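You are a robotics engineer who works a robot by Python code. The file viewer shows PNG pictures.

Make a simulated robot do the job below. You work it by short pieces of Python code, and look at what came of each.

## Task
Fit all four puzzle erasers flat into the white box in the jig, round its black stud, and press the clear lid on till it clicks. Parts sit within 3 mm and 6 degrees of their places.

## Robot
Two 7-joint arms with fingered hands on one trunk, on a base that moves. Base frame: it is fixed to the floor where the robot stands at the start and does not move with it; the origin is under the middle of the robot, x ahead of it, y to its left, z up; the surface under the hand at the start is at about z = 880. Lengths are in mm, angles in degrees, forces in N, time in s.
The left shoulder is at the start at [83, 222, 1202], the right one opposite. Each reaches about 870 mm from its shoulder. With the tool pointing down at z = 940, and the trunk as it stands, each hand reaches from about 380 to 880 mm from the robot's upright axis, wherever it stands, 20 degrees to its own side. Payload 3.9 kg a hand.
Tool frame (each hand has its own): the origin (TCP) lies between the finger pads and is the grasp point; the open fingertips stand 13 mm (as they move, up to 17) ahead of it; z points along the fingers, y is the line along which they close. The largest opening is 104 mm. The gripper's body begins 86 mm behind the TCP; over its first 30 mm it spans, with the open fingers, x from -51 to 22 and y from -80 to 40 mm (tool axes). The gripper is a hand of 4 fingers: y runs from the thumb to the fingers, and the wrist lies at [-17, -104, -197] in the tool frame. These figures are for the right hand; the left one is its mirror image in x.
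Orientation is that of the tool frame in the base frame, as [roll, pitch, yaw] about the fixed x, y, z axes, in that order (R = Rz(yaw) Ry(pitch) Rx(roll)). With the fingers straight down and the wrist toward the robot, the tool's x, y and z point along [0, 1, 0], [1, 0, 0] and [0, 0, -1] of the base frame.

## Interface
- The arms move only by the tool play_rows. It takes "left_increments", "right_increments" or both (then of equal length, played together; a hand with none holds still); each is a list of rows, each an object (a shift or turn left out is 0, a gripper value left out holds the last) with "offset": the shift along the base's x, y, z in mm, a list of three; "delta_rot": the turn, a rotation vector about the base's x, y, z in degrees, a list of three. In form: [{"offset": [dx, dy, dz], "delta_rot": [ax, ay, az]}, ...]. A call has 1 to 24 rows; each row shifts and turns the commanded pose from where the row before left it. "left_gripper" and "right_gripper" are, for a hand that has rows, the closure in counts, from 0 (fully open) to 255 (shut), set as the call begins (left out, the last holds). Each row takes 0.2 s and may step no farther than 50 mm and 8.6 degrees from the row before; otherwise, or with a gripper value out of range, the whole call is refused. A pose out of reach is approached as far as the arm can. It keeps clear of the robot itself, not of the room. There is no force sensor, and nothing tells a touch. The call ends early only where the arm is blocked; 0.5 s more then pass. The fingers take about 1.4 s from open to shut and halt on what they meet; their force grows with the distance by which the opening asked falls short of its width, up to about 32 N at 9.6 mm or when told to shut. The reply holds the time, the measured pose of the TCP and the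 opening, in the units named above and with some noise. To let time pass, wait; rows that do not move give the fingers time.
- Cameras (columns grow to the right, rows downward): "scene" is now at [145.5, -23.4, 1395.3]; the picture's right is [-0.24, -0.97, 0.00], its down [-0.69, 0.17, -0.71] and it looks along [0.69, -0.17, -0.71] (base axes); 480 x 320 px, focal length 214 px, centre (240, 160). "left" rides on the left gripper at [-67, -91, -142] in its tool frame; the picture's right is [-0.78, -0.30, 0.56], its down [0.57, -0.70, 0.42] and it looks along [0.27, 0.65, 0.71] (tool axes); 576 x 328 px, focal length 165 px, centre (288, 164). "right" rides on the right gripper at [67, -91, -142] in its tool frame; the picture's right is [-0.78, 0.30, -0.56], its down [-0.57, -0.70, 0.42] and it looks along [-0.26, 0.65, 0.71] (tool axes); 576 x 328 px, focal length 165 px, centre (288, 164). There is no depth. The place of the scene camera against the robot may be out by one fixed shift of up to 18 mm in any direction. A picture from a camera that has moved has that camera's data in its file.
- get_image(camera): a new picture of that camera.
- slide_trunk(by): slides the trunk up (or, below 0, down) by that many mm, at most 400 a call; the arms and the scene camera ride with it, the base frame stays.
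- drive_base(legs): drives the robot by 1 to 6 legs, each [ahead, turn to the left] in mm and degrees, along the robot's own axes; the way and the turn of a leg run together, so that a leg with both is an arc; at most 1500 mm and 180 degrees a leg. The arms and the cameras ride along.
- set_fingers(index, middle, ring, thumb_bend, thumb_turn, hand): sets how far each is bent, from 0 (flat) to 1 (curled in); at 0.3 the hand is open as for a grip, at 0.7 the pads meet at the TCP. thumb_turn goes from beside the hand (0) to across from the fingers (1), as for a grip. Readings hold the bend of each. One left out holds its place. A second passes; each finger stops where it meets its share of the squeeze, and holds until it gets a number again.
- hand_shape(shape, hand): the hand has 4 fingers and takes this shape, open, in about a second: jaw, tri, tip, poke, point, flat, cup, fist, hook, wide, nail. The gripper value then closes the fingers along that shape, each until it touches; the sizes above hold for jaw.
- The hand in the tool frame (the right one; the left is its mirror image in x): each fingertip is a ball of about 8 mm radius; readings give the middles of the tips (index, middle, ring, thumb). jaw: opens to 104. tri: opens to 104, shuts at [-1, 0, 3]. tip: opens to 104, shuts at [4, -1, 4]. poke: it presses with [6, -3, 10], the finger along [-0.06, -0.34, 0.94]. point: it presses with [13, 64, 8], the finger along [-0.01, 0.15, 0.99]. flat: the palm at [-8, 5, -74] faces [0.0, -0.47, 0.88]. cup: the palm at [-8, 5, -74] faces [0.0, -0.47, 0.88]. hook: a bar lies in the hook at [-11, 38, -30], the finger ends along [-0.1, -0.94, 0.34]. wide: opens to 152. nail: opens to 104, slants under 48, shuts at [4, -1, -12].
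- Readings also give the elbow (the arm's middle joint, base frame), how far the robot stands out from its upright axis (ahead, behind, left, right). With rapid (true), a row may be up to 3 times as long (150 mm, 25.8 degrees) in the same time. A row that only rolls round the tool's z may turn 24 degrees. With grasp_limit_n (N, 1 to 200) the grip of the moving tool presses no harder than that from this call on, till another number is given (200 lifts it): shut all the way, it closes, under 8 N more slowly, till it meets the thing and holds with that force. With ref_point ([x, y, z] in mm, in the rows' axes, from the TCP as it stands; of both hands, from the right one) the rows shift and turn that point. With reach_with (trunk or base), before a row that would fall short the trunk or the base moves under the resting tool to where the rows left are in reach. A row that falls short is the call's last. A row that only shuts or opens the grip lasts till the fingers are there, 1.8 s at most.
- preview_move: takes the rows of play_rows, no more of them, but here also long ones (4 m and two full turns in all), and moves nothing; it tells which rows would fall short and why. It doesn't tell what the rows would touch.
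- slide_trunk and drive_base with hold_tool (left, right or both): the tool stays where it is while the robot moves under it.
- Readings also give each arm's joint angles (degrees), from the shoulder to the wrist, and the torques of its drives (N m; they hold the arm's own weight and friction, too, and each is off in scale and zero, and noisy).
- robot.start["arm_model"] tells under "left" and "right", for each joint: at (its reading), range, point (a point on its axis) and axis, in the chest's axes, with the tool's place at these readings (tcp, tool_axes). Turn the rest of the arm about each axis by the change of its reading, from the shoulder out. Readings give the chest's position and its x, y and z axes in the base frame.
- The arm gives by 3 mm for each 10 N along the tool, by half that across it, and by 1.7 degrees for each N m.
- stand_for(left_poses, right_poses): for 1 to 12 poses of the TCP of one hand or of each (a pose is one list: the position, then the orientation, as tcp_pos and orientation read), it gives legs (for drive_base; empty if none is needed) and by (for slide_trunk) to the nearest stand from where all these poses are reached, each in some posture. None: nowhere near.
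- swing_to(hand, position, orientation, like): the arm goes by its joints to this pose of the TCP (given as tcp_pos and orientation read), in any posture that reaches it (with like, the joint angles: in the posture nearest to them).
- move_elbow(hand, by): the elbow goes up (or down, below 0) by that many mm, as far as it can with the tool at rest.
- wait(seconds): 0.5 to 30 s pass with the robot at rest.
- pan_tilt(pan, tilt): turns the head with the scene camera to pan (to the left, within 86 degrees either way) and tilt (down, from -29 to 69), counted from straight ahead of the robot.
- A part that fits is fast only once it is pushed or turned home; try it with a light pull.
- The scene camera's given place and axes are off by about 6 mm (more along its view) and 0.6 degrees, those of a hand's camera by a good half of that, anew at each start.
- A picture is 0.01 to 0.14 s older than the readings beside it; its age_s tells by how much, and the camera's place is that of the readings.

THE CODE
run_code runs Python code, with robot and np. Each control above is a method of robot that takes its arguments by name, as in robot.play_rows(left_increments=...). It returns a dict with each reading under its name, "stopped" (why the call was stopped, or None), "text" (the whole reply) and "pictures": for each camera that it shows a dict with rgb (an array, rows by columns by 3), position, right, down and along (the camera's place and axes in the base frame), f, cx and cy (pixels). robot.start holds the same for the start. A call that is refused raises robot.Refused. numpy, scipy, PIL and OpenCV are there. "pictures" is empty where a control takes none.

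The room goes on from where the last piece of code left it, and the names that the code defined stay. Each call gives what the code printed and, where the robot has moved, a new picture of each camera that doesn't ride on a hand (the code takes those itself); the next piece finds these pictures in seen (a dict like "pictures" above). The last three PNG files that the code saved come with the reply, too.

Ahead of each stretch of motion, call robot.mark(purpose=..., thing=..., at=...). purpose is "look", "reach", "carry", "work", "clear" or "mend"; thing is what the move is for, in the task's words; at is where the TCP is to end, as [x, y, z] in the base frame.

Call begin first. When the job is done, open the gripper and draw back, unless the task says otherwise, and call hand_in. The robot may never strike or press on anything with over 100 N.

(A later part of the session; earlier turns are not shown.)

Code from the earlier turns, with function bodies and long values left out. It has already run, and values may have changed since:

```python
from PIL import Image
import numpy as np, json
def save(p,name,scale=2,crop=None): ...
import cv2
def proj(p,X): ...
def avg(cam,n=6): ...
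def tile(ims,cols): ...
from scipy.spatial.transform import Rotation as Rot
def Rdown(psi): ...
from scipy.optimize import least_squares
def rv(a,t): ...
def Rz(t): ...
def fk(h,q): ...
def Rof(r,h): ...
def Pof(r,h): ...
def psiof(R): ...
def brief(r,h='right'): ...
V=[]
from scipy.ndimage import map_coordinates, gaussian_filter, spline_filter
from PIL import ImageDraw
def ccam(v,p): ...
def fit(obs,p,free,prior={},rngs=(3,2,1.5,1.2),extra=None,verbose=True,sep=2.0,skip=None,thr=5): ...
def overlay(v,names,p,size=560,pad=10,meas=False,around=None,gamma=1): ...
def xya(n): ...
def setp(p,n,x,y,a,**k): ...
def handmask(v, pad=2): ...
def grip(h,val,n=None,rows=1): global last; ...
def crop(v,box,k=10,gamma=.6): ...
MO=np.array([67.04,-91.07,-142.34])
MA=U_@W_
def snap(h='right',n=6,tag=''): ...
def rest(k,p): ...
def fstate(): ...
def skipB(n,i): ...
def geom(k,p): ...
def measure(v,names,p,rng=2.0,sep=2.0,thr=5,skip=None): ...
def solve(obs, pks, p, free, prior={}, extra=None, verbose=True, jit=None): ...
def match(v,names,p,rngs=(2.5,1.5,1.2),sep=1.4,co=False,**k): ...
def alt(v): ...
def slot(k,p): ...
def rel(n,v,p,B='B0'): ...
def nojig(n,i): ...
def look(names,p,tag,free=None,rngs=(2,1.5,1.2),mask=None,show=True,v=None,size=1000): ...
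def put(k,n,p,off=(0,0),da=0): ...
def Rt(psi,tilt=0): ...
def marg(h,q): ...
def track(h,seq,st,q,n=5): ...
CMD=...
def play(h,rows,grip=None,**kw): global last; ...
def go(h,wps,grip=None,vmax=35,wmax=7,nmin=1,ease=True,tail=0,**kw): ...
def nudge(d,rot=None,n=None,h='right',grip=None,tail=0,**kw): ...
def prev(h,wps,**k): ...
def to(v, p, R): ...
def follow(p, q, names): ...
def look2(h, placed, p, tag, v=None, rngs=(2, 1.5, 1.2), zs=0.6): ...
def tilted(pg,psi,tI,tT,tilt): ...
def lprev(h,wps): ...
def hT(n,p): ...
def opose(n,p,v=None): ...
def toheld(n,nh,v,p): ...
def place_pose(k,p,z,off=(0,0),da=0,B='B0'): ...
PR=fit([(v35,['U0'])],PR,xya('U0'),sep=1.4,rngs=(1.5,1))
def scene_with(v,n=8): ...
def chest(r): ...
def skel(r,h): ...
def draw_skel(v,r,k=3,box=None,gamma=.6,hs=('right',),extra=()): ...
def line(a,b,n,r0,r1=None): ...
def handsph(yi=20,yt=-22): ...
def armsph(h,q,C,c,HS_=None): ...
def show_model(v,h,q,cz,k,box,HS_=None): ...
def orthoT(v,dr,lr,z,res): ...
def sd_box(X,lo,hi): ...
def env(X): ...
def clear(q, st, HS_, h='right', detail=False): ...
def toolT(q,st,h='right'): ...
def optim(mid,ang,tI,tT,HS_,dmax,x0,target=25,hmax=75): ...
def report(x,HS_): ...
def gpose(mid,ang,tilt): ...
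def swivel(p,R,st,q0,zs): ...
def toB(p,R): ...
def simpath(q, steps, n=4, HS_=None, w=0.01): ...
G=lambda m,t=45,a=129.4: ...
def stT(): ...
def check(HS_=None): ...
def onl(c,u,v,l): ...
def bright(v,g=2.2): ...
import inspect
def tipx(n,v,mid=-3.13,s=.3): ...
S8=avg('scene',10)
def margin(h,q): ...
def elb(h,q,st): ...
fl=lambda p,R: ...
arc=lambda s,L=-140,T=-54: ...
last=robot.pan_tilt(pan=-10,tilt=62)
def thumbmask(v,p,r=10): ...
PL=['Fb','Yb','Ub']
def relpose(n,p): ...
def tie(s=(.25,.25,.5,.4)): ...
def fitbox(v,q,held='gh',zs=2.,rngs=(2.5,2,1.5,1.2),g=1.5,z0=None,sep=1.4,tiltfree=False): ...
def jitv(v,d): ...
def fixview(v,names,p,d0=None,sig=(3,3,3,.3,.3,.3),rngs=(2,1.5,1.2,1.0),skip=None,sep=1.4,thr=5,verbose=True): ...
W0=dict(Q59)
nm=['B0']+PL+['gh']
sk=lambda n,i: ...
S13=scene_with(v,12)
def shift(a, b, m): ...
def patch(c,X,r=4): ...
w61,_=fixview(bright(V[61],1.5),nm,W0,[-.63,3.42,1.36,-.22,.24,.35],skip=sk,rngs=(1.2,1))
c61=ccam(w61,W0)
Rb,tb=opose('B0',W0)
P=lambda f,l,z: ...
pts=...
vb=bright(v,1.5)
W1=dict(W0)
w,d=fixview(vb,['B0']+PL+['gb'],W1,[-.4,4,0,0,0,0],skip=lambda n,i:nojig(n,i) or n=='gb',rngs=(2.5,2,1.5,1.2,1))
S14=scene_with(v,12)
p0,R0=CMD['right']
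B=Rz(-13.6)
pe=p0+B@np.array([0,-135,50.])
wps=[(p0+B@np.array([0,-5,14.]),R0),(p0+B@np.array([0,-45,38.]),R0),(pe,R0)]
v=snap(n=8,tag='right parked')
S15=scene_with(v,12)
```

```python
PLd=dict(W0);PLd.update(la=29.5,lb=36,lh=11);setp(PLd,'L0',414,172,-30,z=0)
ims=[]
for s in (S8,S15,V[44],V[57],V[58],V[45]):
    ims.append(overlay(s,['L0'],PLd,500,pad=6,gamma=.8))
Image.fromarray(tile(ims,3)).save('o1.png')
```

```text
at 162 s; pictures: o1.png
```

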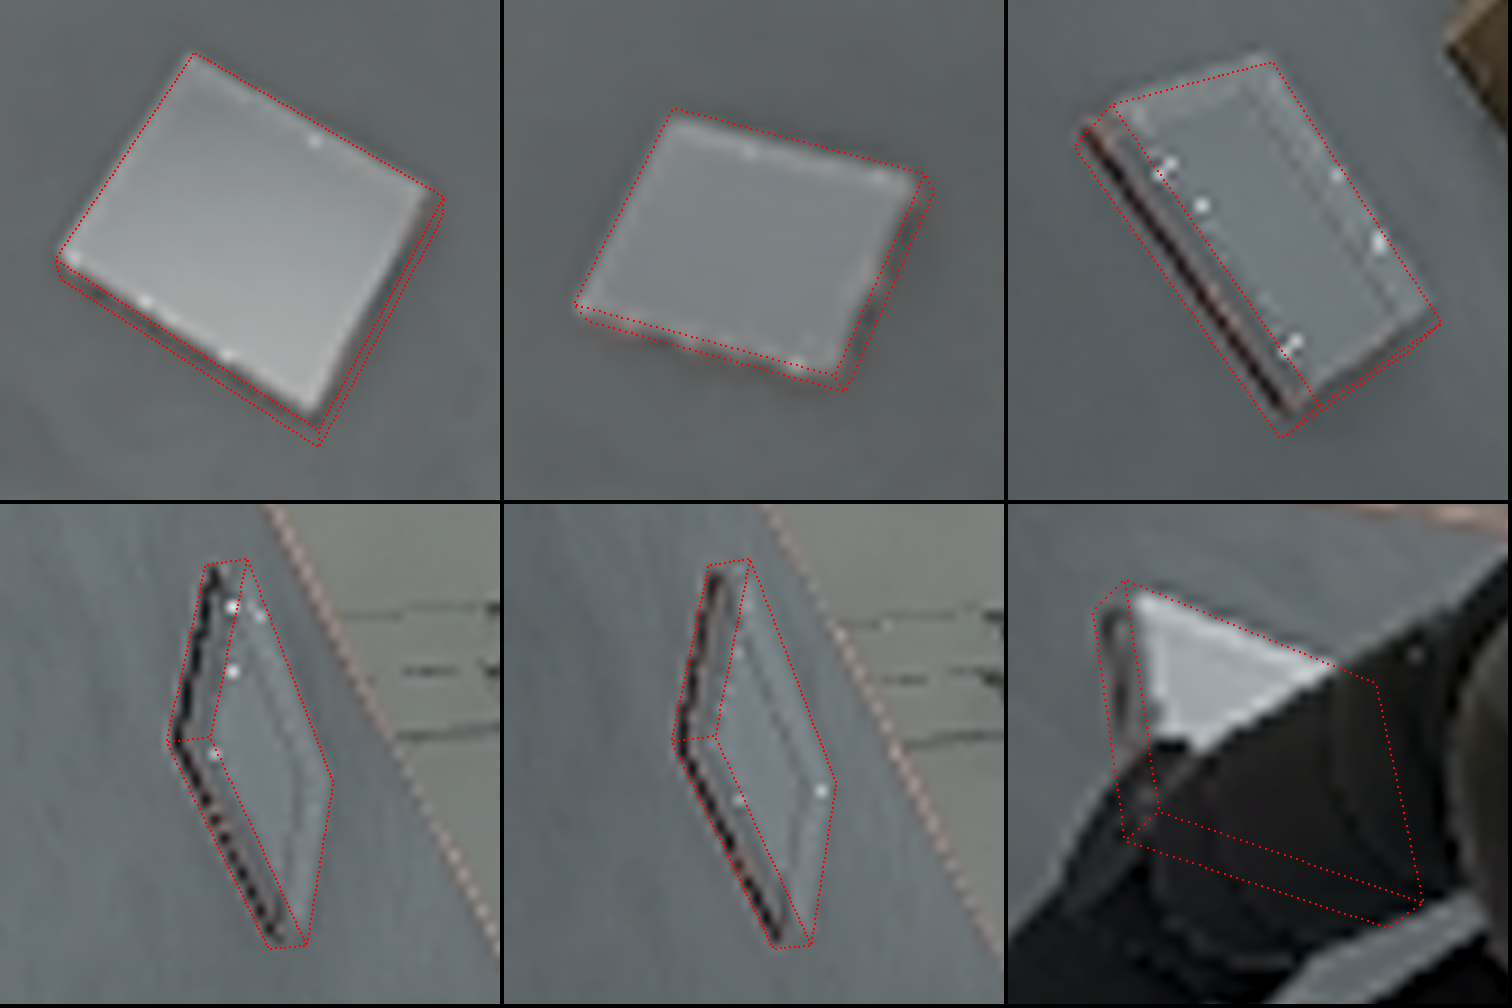

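```python
print(MA,MO)
L=avg('left',4);print(last['left_tcp_pos'],last['left_orientation'])
Rl=Rof(last,'left');pl=Pof(last,'left');A=np.stack([L['right'],L['down'],L['along']],1)
print((Rl.T@A).round(3),(Rl.T@(L['position']-pl)).round(1))
CMD['left']=[pl.copy(),Rdown(psiof(Rl))]
def lprevL(wps):
    p,R=CMD['left'];rows=[]
    for q,R2 in wps:
        rows.append(dict(offset=[float(x) for x in np.array(q)-p],delta_rot=[float(x) for x in Rot.from_matrix(R2@R.T).as_rotvec(degrees=True)]));p,R=np.array(q),R2
    print(robot.preview_move(left_increments=rows)['text'][:900])
lprevL([([430,180,1000],Rdown(-28)),([414,172,945],Rdown(-30)),([414,172,891],Rdown(-30)),([410,150,940],Rdown(-28)),([393,-90,945],Rdown(-13)),([391,-103,900],Rdown(-13))])
PL2=dict(PLd)
obs=[(S8,['L0']),(V[44],['L0']),(V[57],['L0']),(V[58],['L0'])]
for s,_ in obs:s.pop('mask',None)
q=fit([(V[44],['L0']),(V[57],['L0']),(V[58],['L0'])],PLd,xya('L0')+['la','lb','lh'],{'lh':(10,2)},rngs=(2,1.5,1.2),thr=3)
q2=fit([(S8,['L0'])],q,xya('L0')+['la','lb'],{},rngs=(2,1.5,1.2),thr=3,skip=lambda n,i:i%3!=0,sep=0)
```

```text
[[-0.77610118 -0.57274701 -0.26387084]
 [ 0.29580344 -0.7001944   0.64979083]
 [-0.55692664  0.42624953  0.71284224]] [  67.04  -91.07 -142.34]
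[553.0, 250.9, 1248.5] [-179.8, 0.0, 85.8]
[[-0.775  0.574  0.265]
 [-0.297 -0.701  0.648]
 [ 0.557  0.424  0.714]] [ -65.9  -90.7 -143.1]
every row is in reach
left fingertips at the last pose, as now bent (base frame): [[445.0, -127.0, 897.0], [452.0, -105.0, 896.0], [457.0, -82.0, 900.0], [332.0, -89.0, 899.0]]
L0.x=413.70(0.18) L0.y=175.69(0.37) L0.a=-28.89(0.45) la=29.79(0.16) lb=36.25(0.27) lh=9.14(0.15)
rms [(90, 0.41), (98, 0.27), (101, 0.49)]
L0.x=411.57(854.94) L0.y=176.41(480.38) L0.a=-29.32(0.28) la=34.00(980.66) lb=34.71(0.11)
rms [(87, 0.11)]
at 162 s; pictures: scene
```

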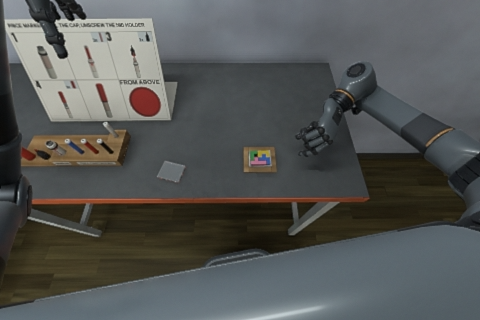

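```python
MAL=np.diag([-1,1,1.])@MA@np.diag([-1,1,1.]);MOL=MO*[-1,1,1]
def fixv(v):
    if v['cam']=='scene':return v
    Ma,Mo=(MA,MO) if v['cam']=='right' else (MAL,MOL)
    A=np.stack([v['right'],v['down'],v['along']],1);U_,_,W_=np.linalg.svd(A@Ma.T);v['R']=U_@W_;v['tcp']=v['position']-v['R']@Mo;return v
robot.mark(purpose='reach',thing='clear lid',at=[414,174,891])
last=robot.hand_shape(shape='tri',hand='left');print(last['left_fingertips'],last['left_opening'])
go('left',[([450,190,1040],Rdown(-24)),([414,174,950],Rdown(-29))],grip=65,vmax=40,tail=1)
print(last['left_fingertips'])
v=snap('left',n=8,tag='lid hover');save(v,'o2.png',2)
PL2=dict(W0);PL2.update(la=28.6,lb=34.8,lh=9.2);setp(PL2,'L0',413.7,174,-29,z=0)
Image.fromarray(overlay(v,['L0'],PL2,1000,pad=14,gamma=.8)).save('o1.png')
```

```text
[[-11.6, 58.8, 3.0], [11.2, 59.9, 3.8], [29.6, -7.9, -49.2], [-0.3, -59.7, 1.1]] 104.1
t 166.0 stopped None tcp [414.2, 175.4, 951.1] ori [-179.7, -0.2, 60.9] psi -29.10 open 76.2 tips [-11.0, 46.1, 4.6] [0.0, -47.0, 2.6] bend [0.4, 0.4, 0.95, 0.41, 0.99]
   q [-6.2, 41.3, -30.1, 133.9, 18.1, -68.4, 22.7] tq [4.92, 3.44, 6.0, 7.22, -0.59, 0.64, 0.12] elbow [58.2, 451.1, 1087.9] chest [-33.4, 52.9, 1313.3] base [-34.8, 51.3, -4.4]
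   cmd [414. 174. 950.] [180.   0.  61.]
[[-11.0, 46.1, 4.6], [10.6, 46.6, 4.3], [30.1, -5.9, -54.1], [0.0, -47.0, 2.6]]
view 65 lid hover [ 301.4  160.5 1093.7] [414.2 175.4 951.1]
   settled tcp [413.03 175.75 951.03] [-179.61   -0.24   60.89]
at 166 s; pictures: scene, o2.png, o1.png
```

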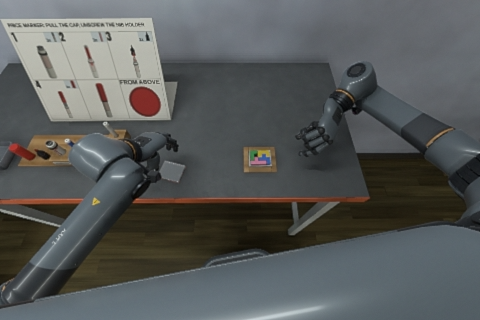

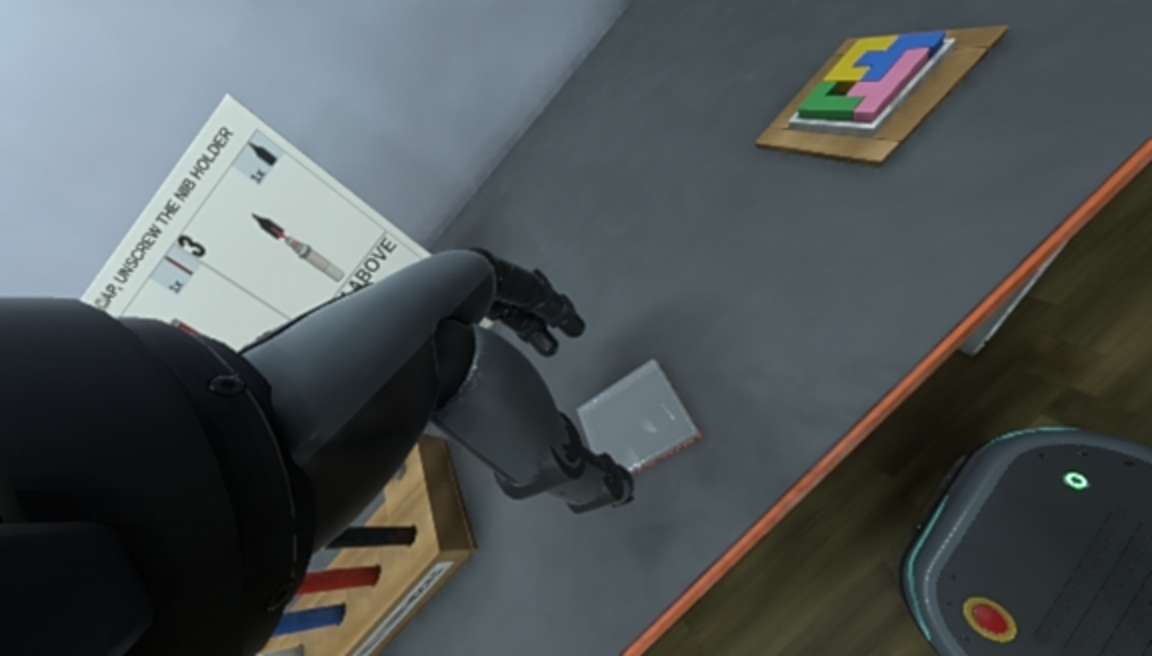

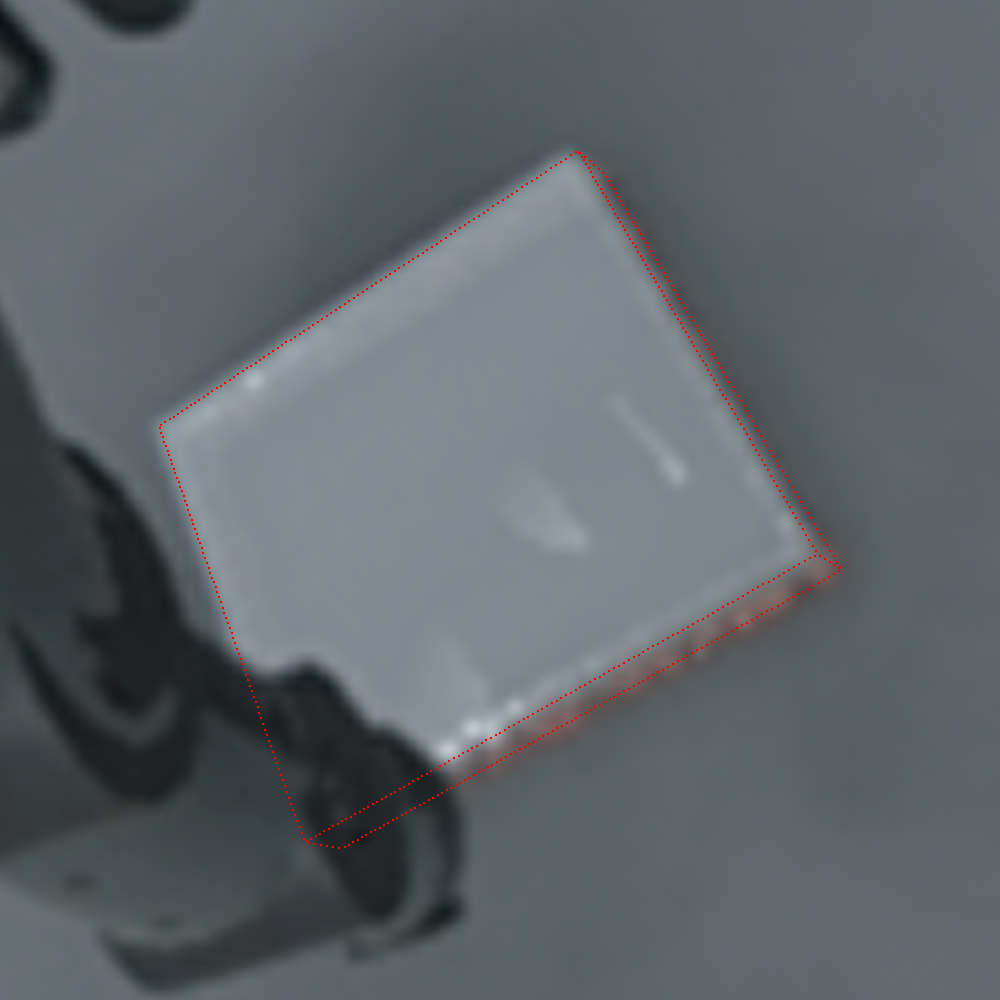

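```python
def lmask(v,p,r=9):
    m=np.ascontiguousarray(handmask(v)[:,::-1]);c=ccam(v,p);T=v['tcp']+v['tips'][[0,1,3]]@v['R'].T;q=proj(c,T)
    cv2.line(m,tuple(int(x) for x in q[0]),(251,135),1,int(2*r));cv2.line(m,tuple(int(x) for x in q[1]),(245,150),1,int(2*r-4))
    cv2.line(m,tuple(int(x) for x in q[2]),(275,222),1,int(2*r+10));v['mask']=m
def tipoverL(v,p,size=800,box=(250,140,340,260),gamma=.6,r=7.5):
    c=ccam(v,p);k=size/(box[2]-box[0])
    a=Image.fromarray((255*(v['rgb']/255.)**gamma).astype('uint8')).crop(box).resize((size,int(k*(box[3]-box[1]))),Image.BICUBIC);d=ImageDraw.Draw(a)
    for i in (0,1,3):
        X=v['tcp']+v['R']@v['tips'][i];n=X-c['position'];n/=np.linalg.norm(n);e1=np.cross(n,[0,0,1]);e1/=np.linalg.norm(e1);e2=np.cross(n,e1)
        th=np.linspace(0,2*np.pi,60);q=(proj(c,np.vstack([X,X+r*(np.cos(th)[:,None]*e1+np.sin(th)[:,None]*e2)]))-box[:2])*k
        for x,y in q:d.rectangle([x-1,y-1,x+1,y+1],fill=(255,255,0))
    return np.array(a)
v=V[65];lmask(v,PL2)
top=lambda n,i:n[0]=='L' and i%3!=0
q=fit([(v,['L0'])],PL2,xya('L0')+['la','lb'],{},rngs=(1.5,1.2,1.0),thr=3,skip=top,sep=0)
PL3=q
put('g','gb',W1);W1['gb.z']=W1['Ub.z'];PL4=['Fb','Yb','Ub','gb']
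W2=dict(W1)
for n in ['B0']+PL4:W2[n+'.z']-=W1['B0.z']
w,d=fixview(v,['B0']+PL4,W2,skip=nojig,rngs=(3,2,1.5,1.2,1))
Image.fromarray(tile([overlay(v,['L0'],q,700,pad=8,gamma=.8,meas=False),overlay(w,['B0']+PL4,W2,700,pad=-10,gamma=.8,meas=True)],2)).save('o1.png')
Image.fromarray(tipoverL(v,PL2)).save('o2.png')
```

```text
L0.x=414.03(0.12) L0.y=173.97(0.19) L0.a=-28.70(0.16) la=28.89(0.06) lb=35.05(0.22)
rms [(127, 0.16)]
jit [ 3.25 -2.55 -2.18  0.52 -0.21 -0.55] sd [0.79 0.61 1.18 0.2  0.22 0.16] 292 rms 0.26 cost 59.1
at 166 s; pictures: o1.png, o2.png
```

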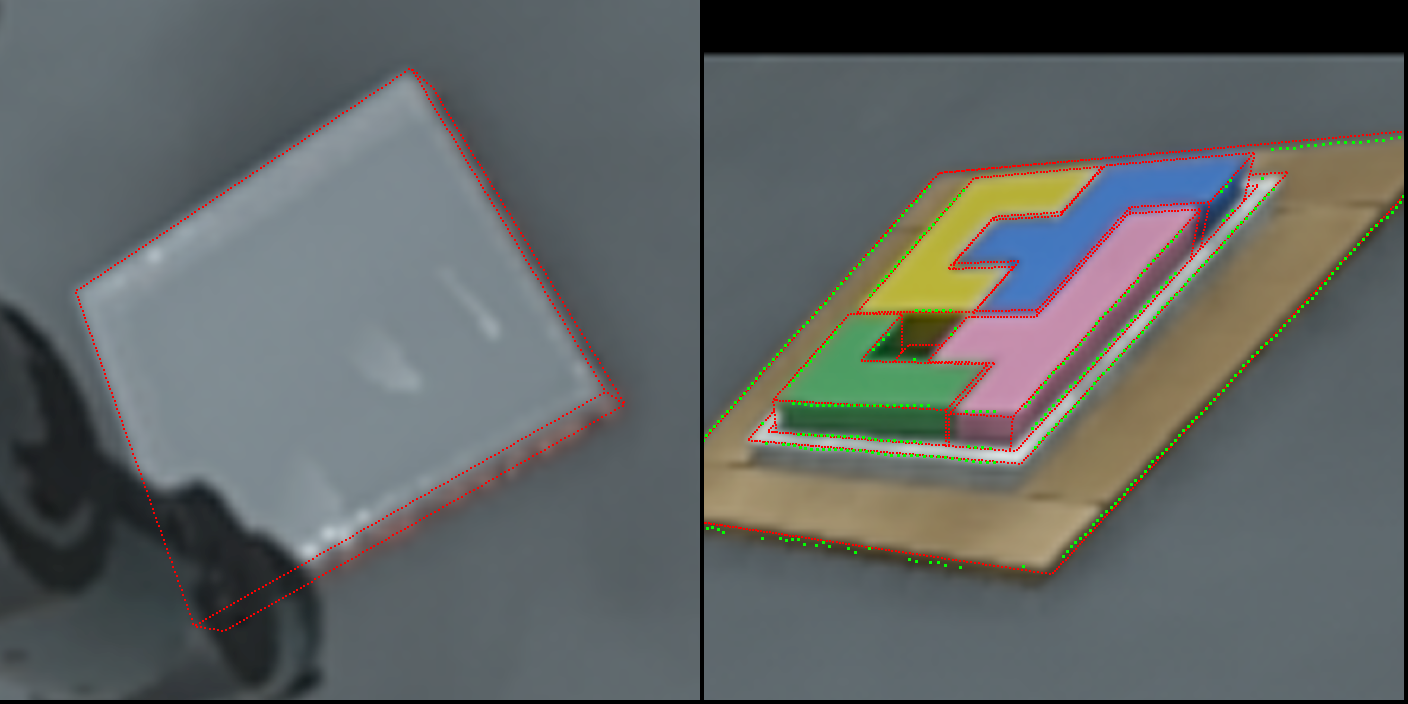

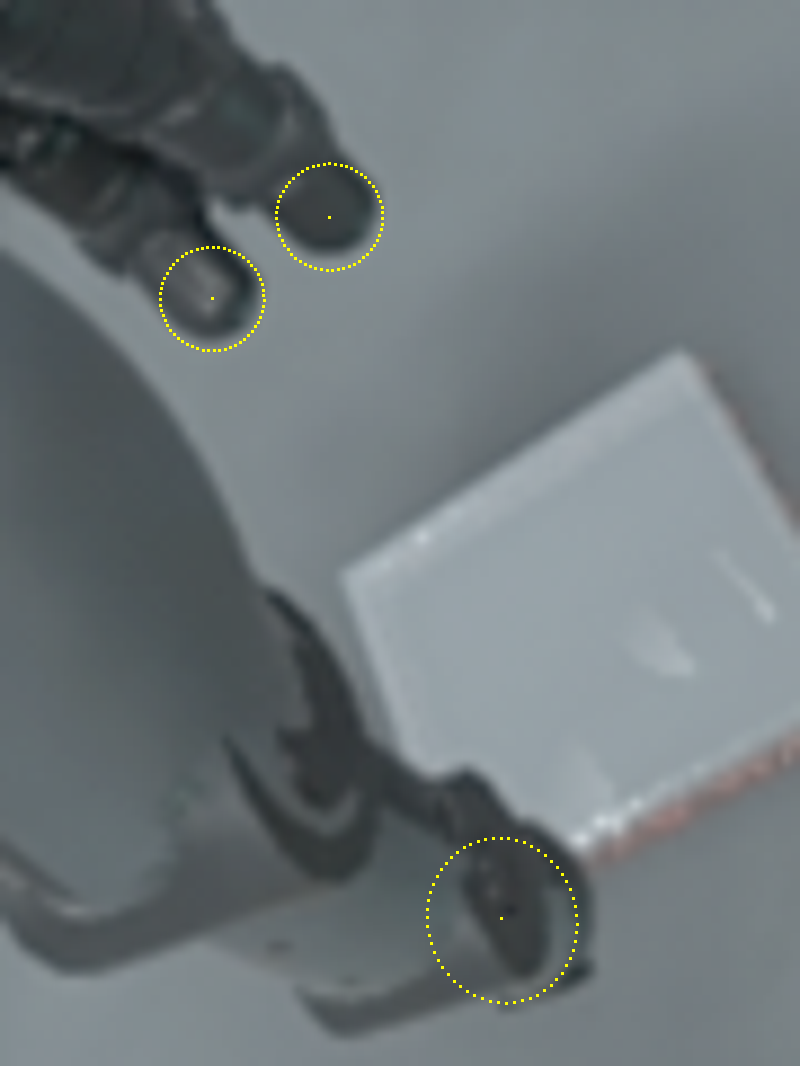

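```python
v=V[65]
Rg=Rdown(-27.5);Rg=rv(Rg[:,0],-1.2)@Rg
T=v['tips']@Rg.T;print(T.round(1))
if T[3,2]-T[0,2]>1.5:
    Rg=Rdown(-27.5);Rg=rv(Rg[:,0],1.2)@Rg;T=v['tips']@Rg.T;print(T.round(1))
mid=((T[0]+T[1])/2+T[3])/2
tgt=np.array([414.0,174.0,879.7+8])-mid;print(tgt)
pc=CMD['left'][0]+tgt-v['tcp'];Rc=Rg@v['R'].T@CMD['left'][1]
go('left',[(pc+[0,0,5],Rc)],vmax=16,tail=1)
v=snap('left',n=8,tag='lid low');lmask(v,PL3)
q=fit([(v,['L0'])],PL3,xya('L0')+['L0.z'],{'L0.z':(0,2)},rngs=(2,1.5,1.2,1.0),thr=3,skip=top,sep=0)
def tips3(v,n,p):
    R,t=opose(n,p,v);return ((v['tcp']+v['tips'][[0,1,3]]@v['R'].T-t)@R).round(2)
print(tips3(v,'L0',q))
Image.fromarray(overlay(v,['L0'],q,1000,pad=14,gamma=.7,meas=False)).save('o1.png')
r=snap('right',n=8,tag='right sees');save(r,'o2.png',2)
```

```text
[[ 35.9 -31.1  -3.6]
 [ 46.3 -12.2  -3.3]
 [  7.7  29.9  54. ]
 [-41.6  21.7  -3.6]]
[414.26890922 173.97275292 891.2310332 ]
t 167.7 stopped None tcp [415.2, 173.6, 895.5] ori [178.6, -0.2, 62.6] psi -27.40 open 76.2 tips [-11.0, 46.1, 4.6] [0.0, -47.0, 2.6] bend [0.4, 0.4, 0.95, 0.41, 0.99]
   q [-9.7, 38.1, -33.3, 126.1, 10.9, -58.4, 23.1] tq [4.21, 1.9, 4.89, 7.57, -0.9, 0.77, 0.2] elbow [40.7, 441.5, 1074.8] chest [-33.4, 53.0, 1313.3] base [-34.8, 51.3, -4.4]
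   cmd [415.24 172.22 895.21] [178.41   0.24  62.6 ]
view 66 lid low [ 299.   158.  1036.9] [415.2 173.6 895.5]
   settled tcp [413.81 174.5  896.92] [178.61  -0.1   62.72]
L0.x=412.84(0.24) L0.y=173.95(0.10) L0.a=-28.16(0.22) L0.z=2.56(0.33)
rms [(109, 0.31)]
[[ 46.96  -9.33  11.2 ]
 [ 47.12  12.27  11.55]
 [-46.32   0.22  10.96]]
view 67 right sees [ 413.2 -385.9  999.3] [ 370.6 -211.6  963.8]
   settled tcp [ 371.91 -212.55  963.34] [ 163.95   42.98 -122.  ]
at 168 s; pictures: scene, o1.png, o2.png
```

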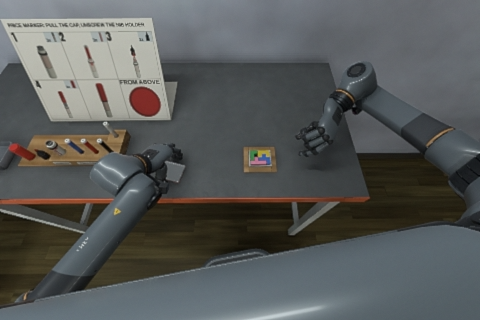

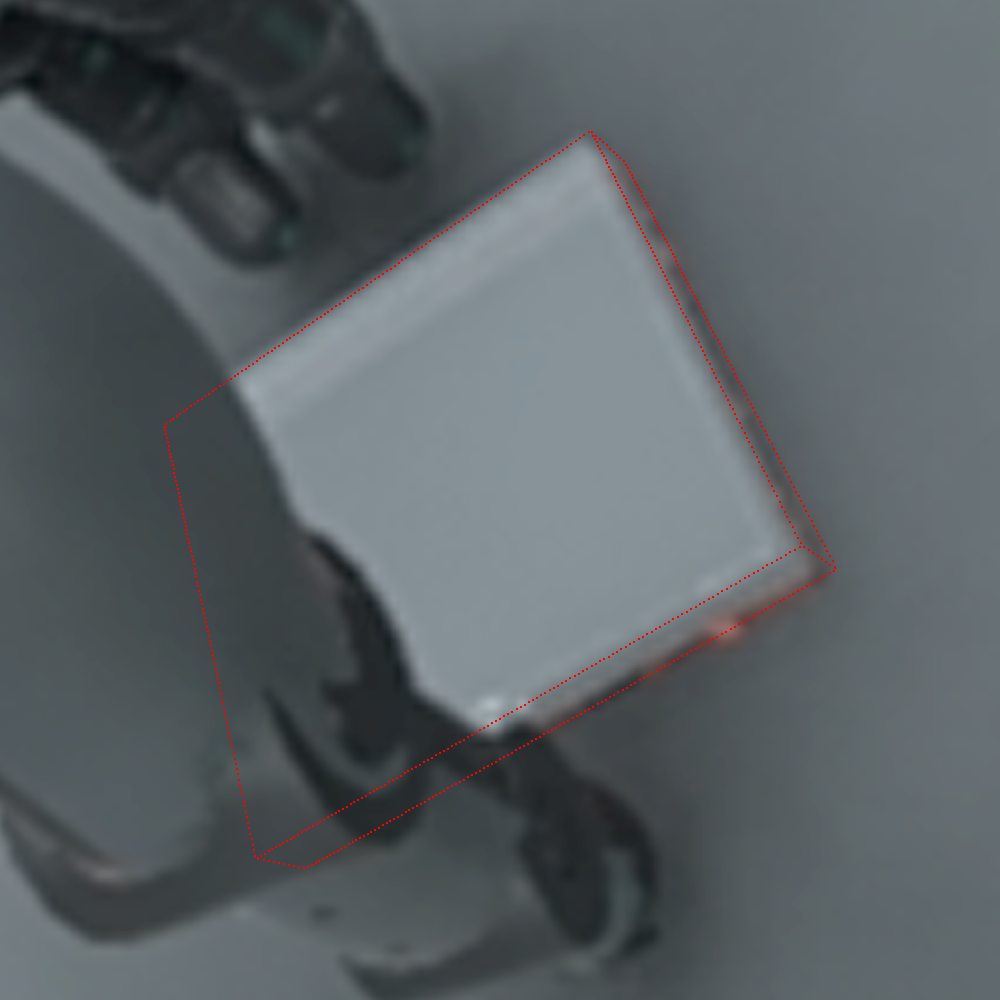

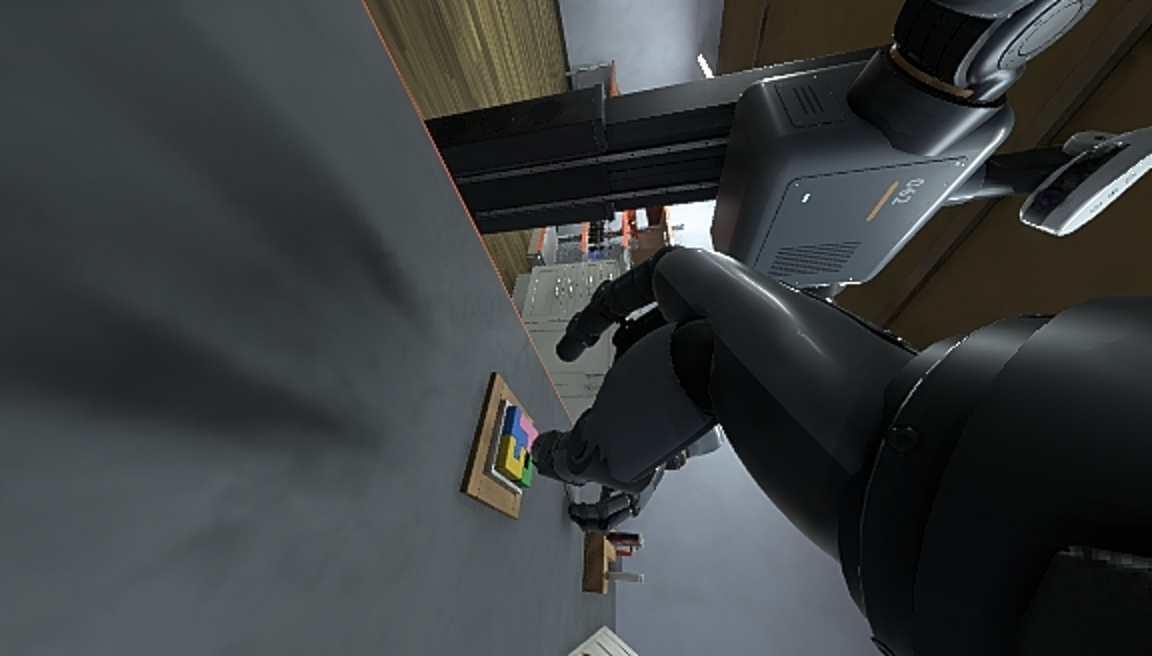

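```python
def nudgeL(d,rot=None,n=1,a=-13.5,grip=None,tail=0,**kw):
    w=Rz(a)@np.array(d,float);r_=Rz(a)@np.array(rot if rot is not None else [0,0,0.])
    return play('left',[dict(offset=[float(x) for x in w/n],delta_rot=[float(x) for x in r_/n]) for i in range(n)]+[dict(offset=[0,0,0])]*tail,grip,**kw)
nudgeL([-0.3,-0.8,-4.6],n=2,a=-28.5,tail=1)
v=snap('left',n=8,tag='lid lower');lmask(v,PL3)
q=fit([(v,['L0'])],q,xya('L0')+['L0.z'],{'L0.z':(0,2)},rngs=(2,1.5,1.2,1.0),thr=3,skip=top,sep=0)
print(tips3(v,'L0',q))
Image.fromarray(overlay(v,['L0'],q,1000,pad=14,gamma=.7,meas=False)).save('o1.png')
r=snap('right',n=8,tag='right sees');Image.fromarray(crop(r,(270,230,320,280),16,.6)).save('o2.png')
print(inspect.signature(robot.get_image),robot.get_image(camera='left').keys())
```

```text
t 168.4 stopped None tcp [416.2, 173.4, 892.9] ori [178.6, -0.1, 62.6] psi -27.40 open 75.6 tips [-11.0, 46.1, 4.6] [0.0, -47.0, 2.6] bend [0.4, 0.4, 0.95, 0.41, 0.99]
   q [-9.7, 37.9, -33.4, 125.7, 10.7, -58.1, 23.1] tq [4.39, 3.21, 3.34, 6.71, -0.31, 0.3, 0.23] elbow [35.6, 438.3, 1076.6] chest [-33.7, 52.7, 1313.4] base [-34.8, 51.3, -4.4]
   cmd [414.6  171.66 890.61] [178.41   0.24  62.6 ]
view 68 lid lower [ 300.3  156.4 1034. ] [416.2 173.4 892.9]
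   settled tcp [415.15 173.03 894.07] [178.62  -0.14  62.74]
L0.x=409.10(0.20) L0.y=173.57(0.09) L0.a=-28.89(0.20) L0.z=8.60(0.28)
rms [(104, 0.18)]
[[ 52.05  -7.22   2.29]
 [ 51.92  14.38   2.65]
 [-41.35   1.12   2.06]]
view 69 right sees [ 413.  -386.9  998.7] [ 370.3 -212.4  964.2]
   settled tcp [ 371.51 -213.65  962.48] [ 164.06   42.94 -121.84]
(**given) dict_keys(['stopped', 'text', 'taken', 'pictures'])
at 168 s; pictures: scene, o1.png, o2.png
```

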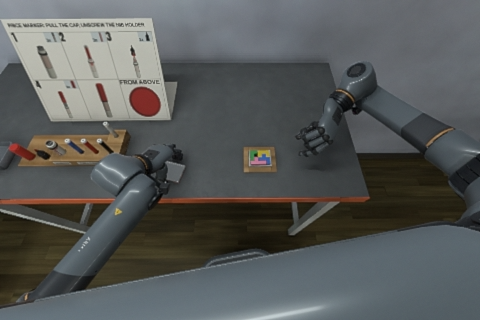

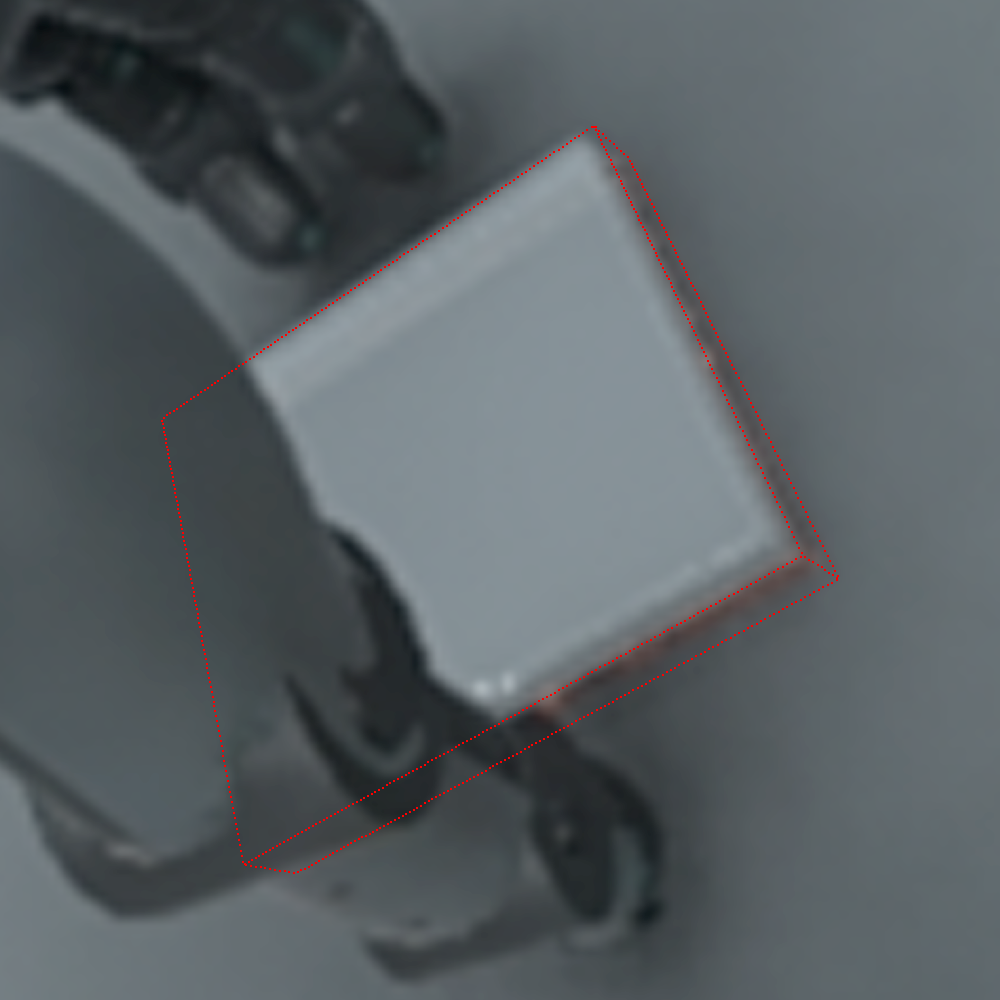

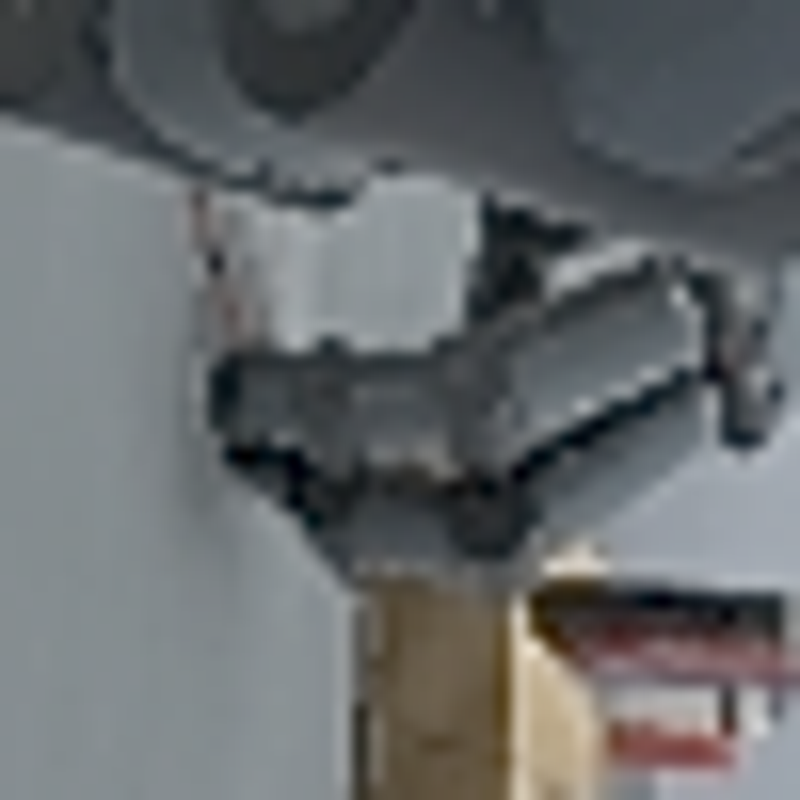

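```python
def jac(h,pt_tool=(0,0,0)):
    q=np.array(last[h+'_joint angles']);C,c=chest(last);t,R_,pts,ax=fk(h,q);X=t+R_@np.array(pt_tool,float);J=[]
    for i in range(7):
        dq=q.copy();dq[i]+=.1;t2,R2,_,_=fk(h,dq);J.append(C@(t2+R2@np.array(pt_tool,float)-X)/np.radians(.1)/1000)
    return np.array(J)
dT=np.array([4.39,3.21,3.34,6.71,-0.31,0.3,0.23])-[4.21,1.9,4.89,7.57,-0.9,0.77,0.2];sg=np.array([.6,.6,.4,.4,.12,.12,.08])
for y in (-47,0,46):
    J=jac('left',(0,y,11));F,res_,_,_=np.linalg.lstsq(-J/sg[:,None],dT/sg,rcond=None);print(y,F.round(1),res_,(-J@F).round(2),(-J[:,2]).round(3))
print(dT)
v=V[68]
q=dict(PL3);q.update(la=28.6,lb=34.8);setp(q,'L0',413.8,173.8,-28.7,z=1.5)
q=fit([(v,['L0'])],q,xya('L0')+['L0.z','lh'],{'L0.z':(1.5,1.5),'lh':(9.2,1)},rngs=(1.2,1.0,1.0),thr=3,skip=lambda n,i:i%3==2,sep=1.5)
print(tips3(v,'L0',q))
Image.fromarray(overlay(v,['L0'],q,1200,pad=2,gamma=.9,meas=False)).save('o1.png')
a=crop(v,(290,165,340,225),20,1.0).astype(float);Image.fromarray(np.clip((a-30)*2.2,0,255).astype('uint8')).save('o2.png')
```

```text
-47 [2.4 0.1 2. ] [14.65354739] [-1.61  0.09 -1.23 -0.76  0.49 -0.42  0.05] [-0.311  0.068 -0.193 -0.37   0.065 -0.063 -0.01 ]
0 [2.  0.4 2.2] [13.5294352] [-1.51  0.05 -1.29 -0.81  0.51 -0.41  0.01] [-0.352  0.088 -0.216 -0.411  0.08  -0.106 -0.01 ]
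46 [1.4 0.7 2.4] [12.97486407] [-1.39  0.04 -1.31 -0.89  0.52 -0.4  -0.03] [-0.393  0.108 -0.239 -0.45   0.096 -0.148 -0.01 ]
[ 0.18  1.31 -1.55 -0.86  0.59 -0.47  0.03]
L0.x=452.19(302.55) L0.y=247.95(554.71) L0.a=-36.26(7.99) L0.z=1.50(1.50) lh=9.20(1.00)
rms [(10, 0.03)]
[[ 61.79 -85.95   9.39]
 [ 58.9  -64.54   9.76]
 [-31.9  -89.66   9.17]]
at 168 s; pictures: o1.png, o2.png
```

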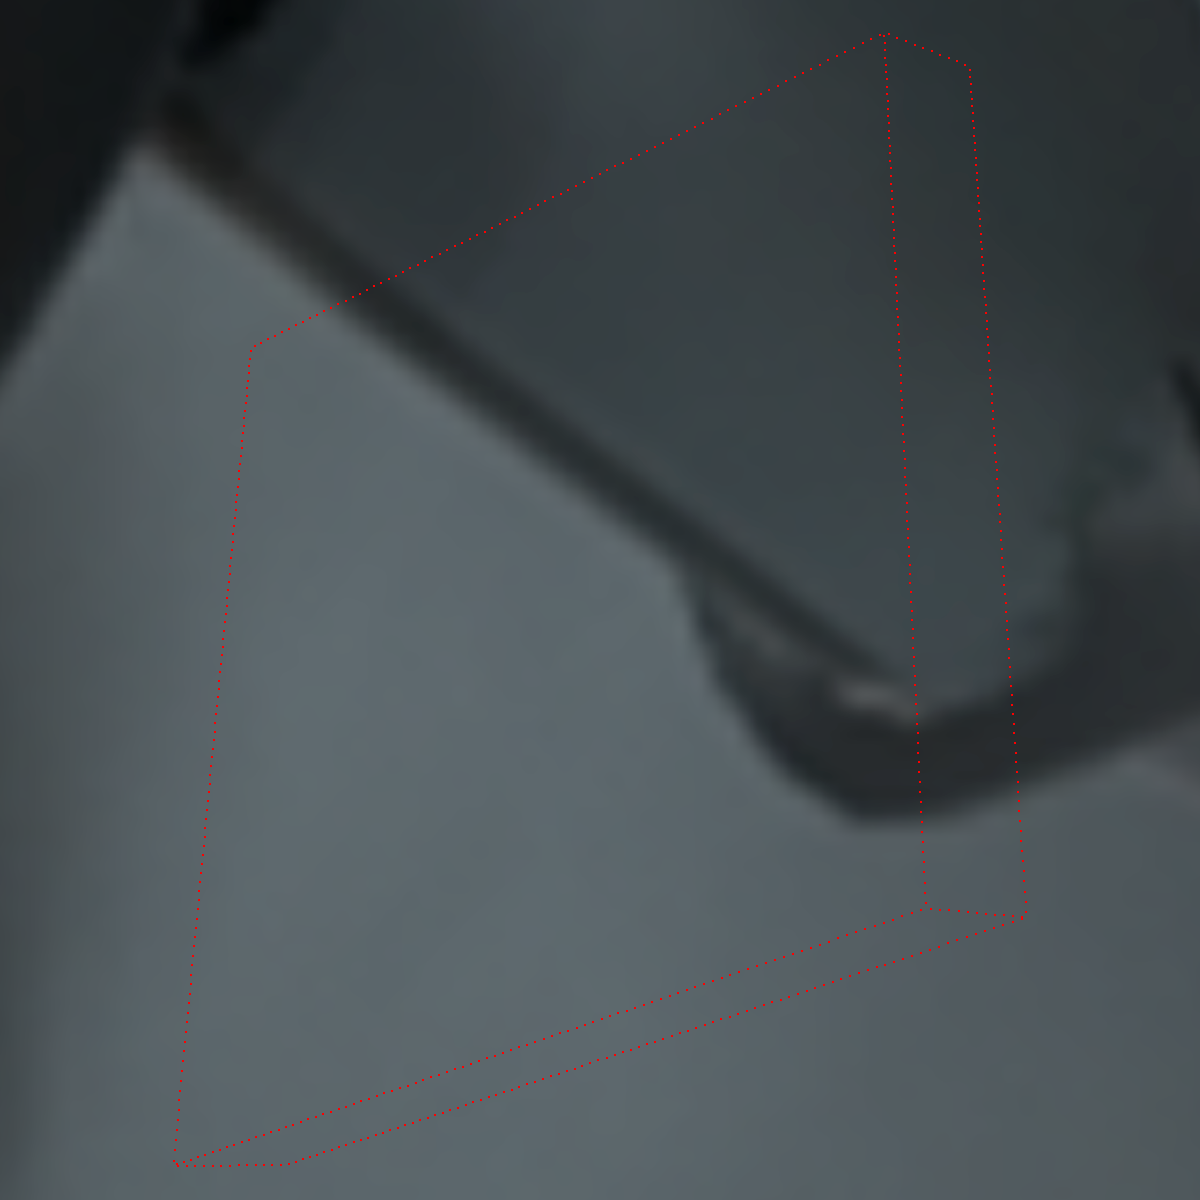

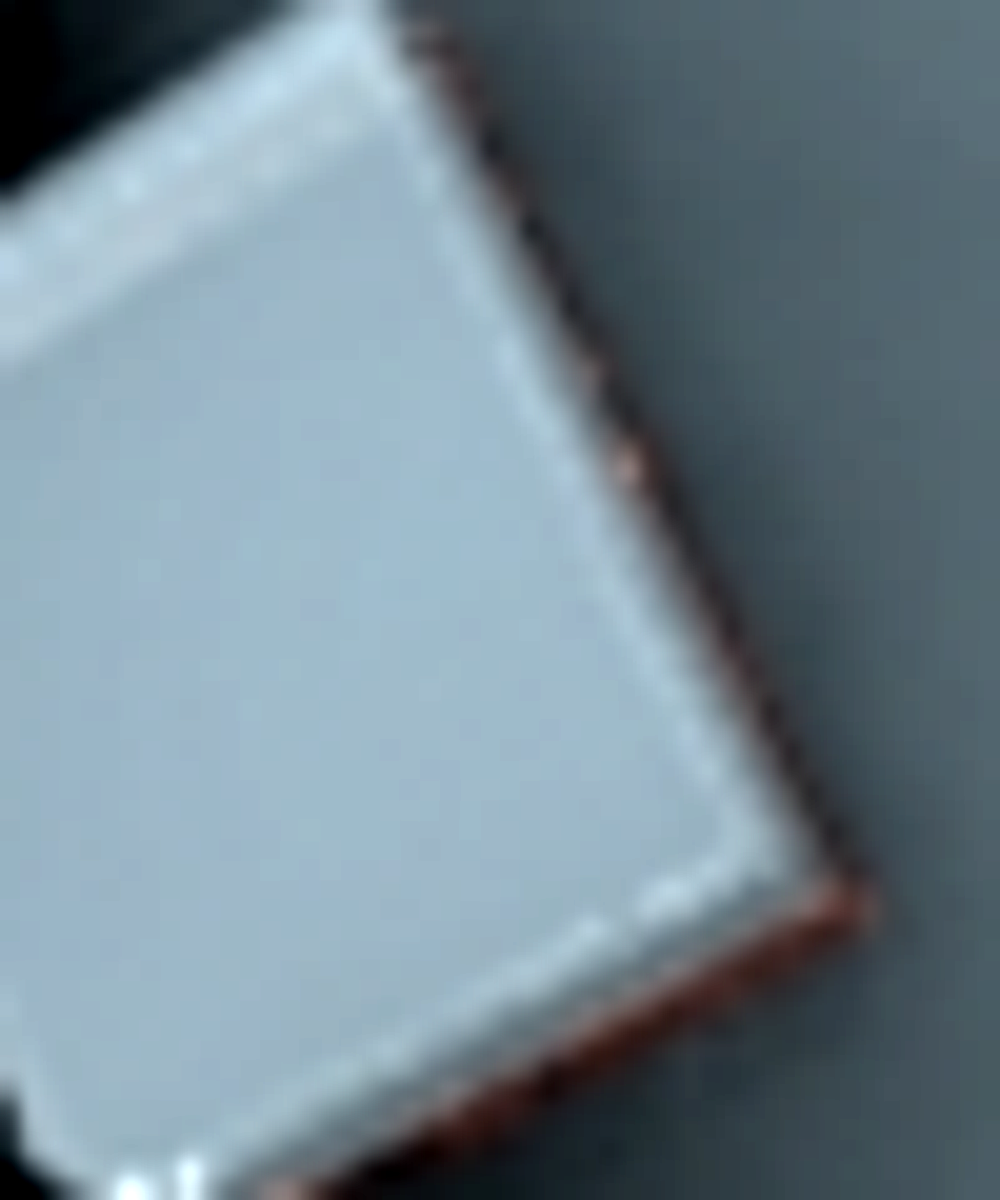

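```python
nudgeL([0,0,0.8],n=1,a=-28.5)
grip('left',129,11,rows=5)
last=robot.wait(seconds=0.5);brief(last,'left');print(last['left_fingertips'])
v=snap('left',n=8,tag='lid gripped');lmask(v,PL3)
q=dict(PL3);q.update(la=28.6,lb=34.8);setp(q,'L0',414,173.8,-28.7,z=2.5)
Image.fromarray(overlay(v,['L0'],q,1100,pad=14,gamma=.8,meas=False)).save('o1.png');print(tips3(v,'L0',q))
r=snap('right',n=8,tag='right sees');Image.fromarray(crop(r,(270,230,320,280),16,.6)).save('o2.png')
```

```text
t 168.7 stopped None tcp [416.2, 173.4, 892.8] ori [178.7, -0.1, 62.6] psi -27.40 open 75.6 tips [-11.0, 46.1, 4.6] [0.0, -47.0, 2.6] bend [0.4, 0.4, 0.95, 0.41, 0.99]
   q [-9.6, 37.9, -33.4, 125.7, 10.8, -58.2, 23.1] tq [3.53, 3.29, 4.0, 6.81, -0.35, 0.28, 0.18] elbow [42.3, 439.3, 1074.0] chest [-33.5, 52.9, 1313.4] base [-34.8, 51.3, -4.4]
   cmd [414.6  171.66 891.41] [178.41   0.24  62.6 ]
t 171.0 stopped None tcp [412.6, 173.2, 893.5] ori [178.7, -0.1, 62.6] psi -27.40 open 52.3 tips [-9.5, 33.0, 4.3] [0.2, -37.3, 2.5] bend [0.51, 0.51, 0.98, 0.49, 1.0]
   q [-9.7, 37.9, -33.5, 125.8, 10.7, -58.3, 23.2] tq [3.19, 2.21, 4.05, 6.38, -0.53, 0.45, 0.18] elbow [38.0, 437.7, 1073.2] chest [-33.8, 52.8, 1313.3] base [-34.8, 51.3, -4.4]
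t 171.5 stopped None tcp [412.6, 173.4, 893.5] ori [178.7, -0.1, 62.6] psi -27.40 open 52.4 tips [-9.5, 33.0, 4.3] [0.2, -37.3, 2.5] bend [0.51, 0.51, 0.99, 0.49, 1.0]
   q [-9.7, 37.9, -33.4, 125.8, 10.7, -58.3, 23.1] tq [3.57, 2.77, 4.19, 6.4, -0.46, 0.44, 0.22] elbow [38.0, 437.7, 1073.2] chest [-33.7, 52.9, 1313.3] base [-34.8, 51.3, -4.4]
[[-9.5, 33.0, 4.3], [11.0, 33.6, 3.2], [29.8, -5.2, -59.9], [0.2, -37.3, 2.5]]
view 70 lid gripped [ 300.   157.1 1034. ] [412.6 173.4 893.5]
   settled tcp [414.63 173.5  893.86] [178.7   -0.09  62.64]
[[ 34.    -8.67   8.13]
 [ 34.09  11.83   9.27]
 [-36.53  -0.62   8.35]]
view 71 right sees [ 413.  -386.7  998.8] [ 370.3 -212.2  964.3]
   settled tcp [ 371.52 -213.45  962.56] [ 164.06   42.93 -121.85]
at 172 s; pictures: scene, o1.png, o2.png
```

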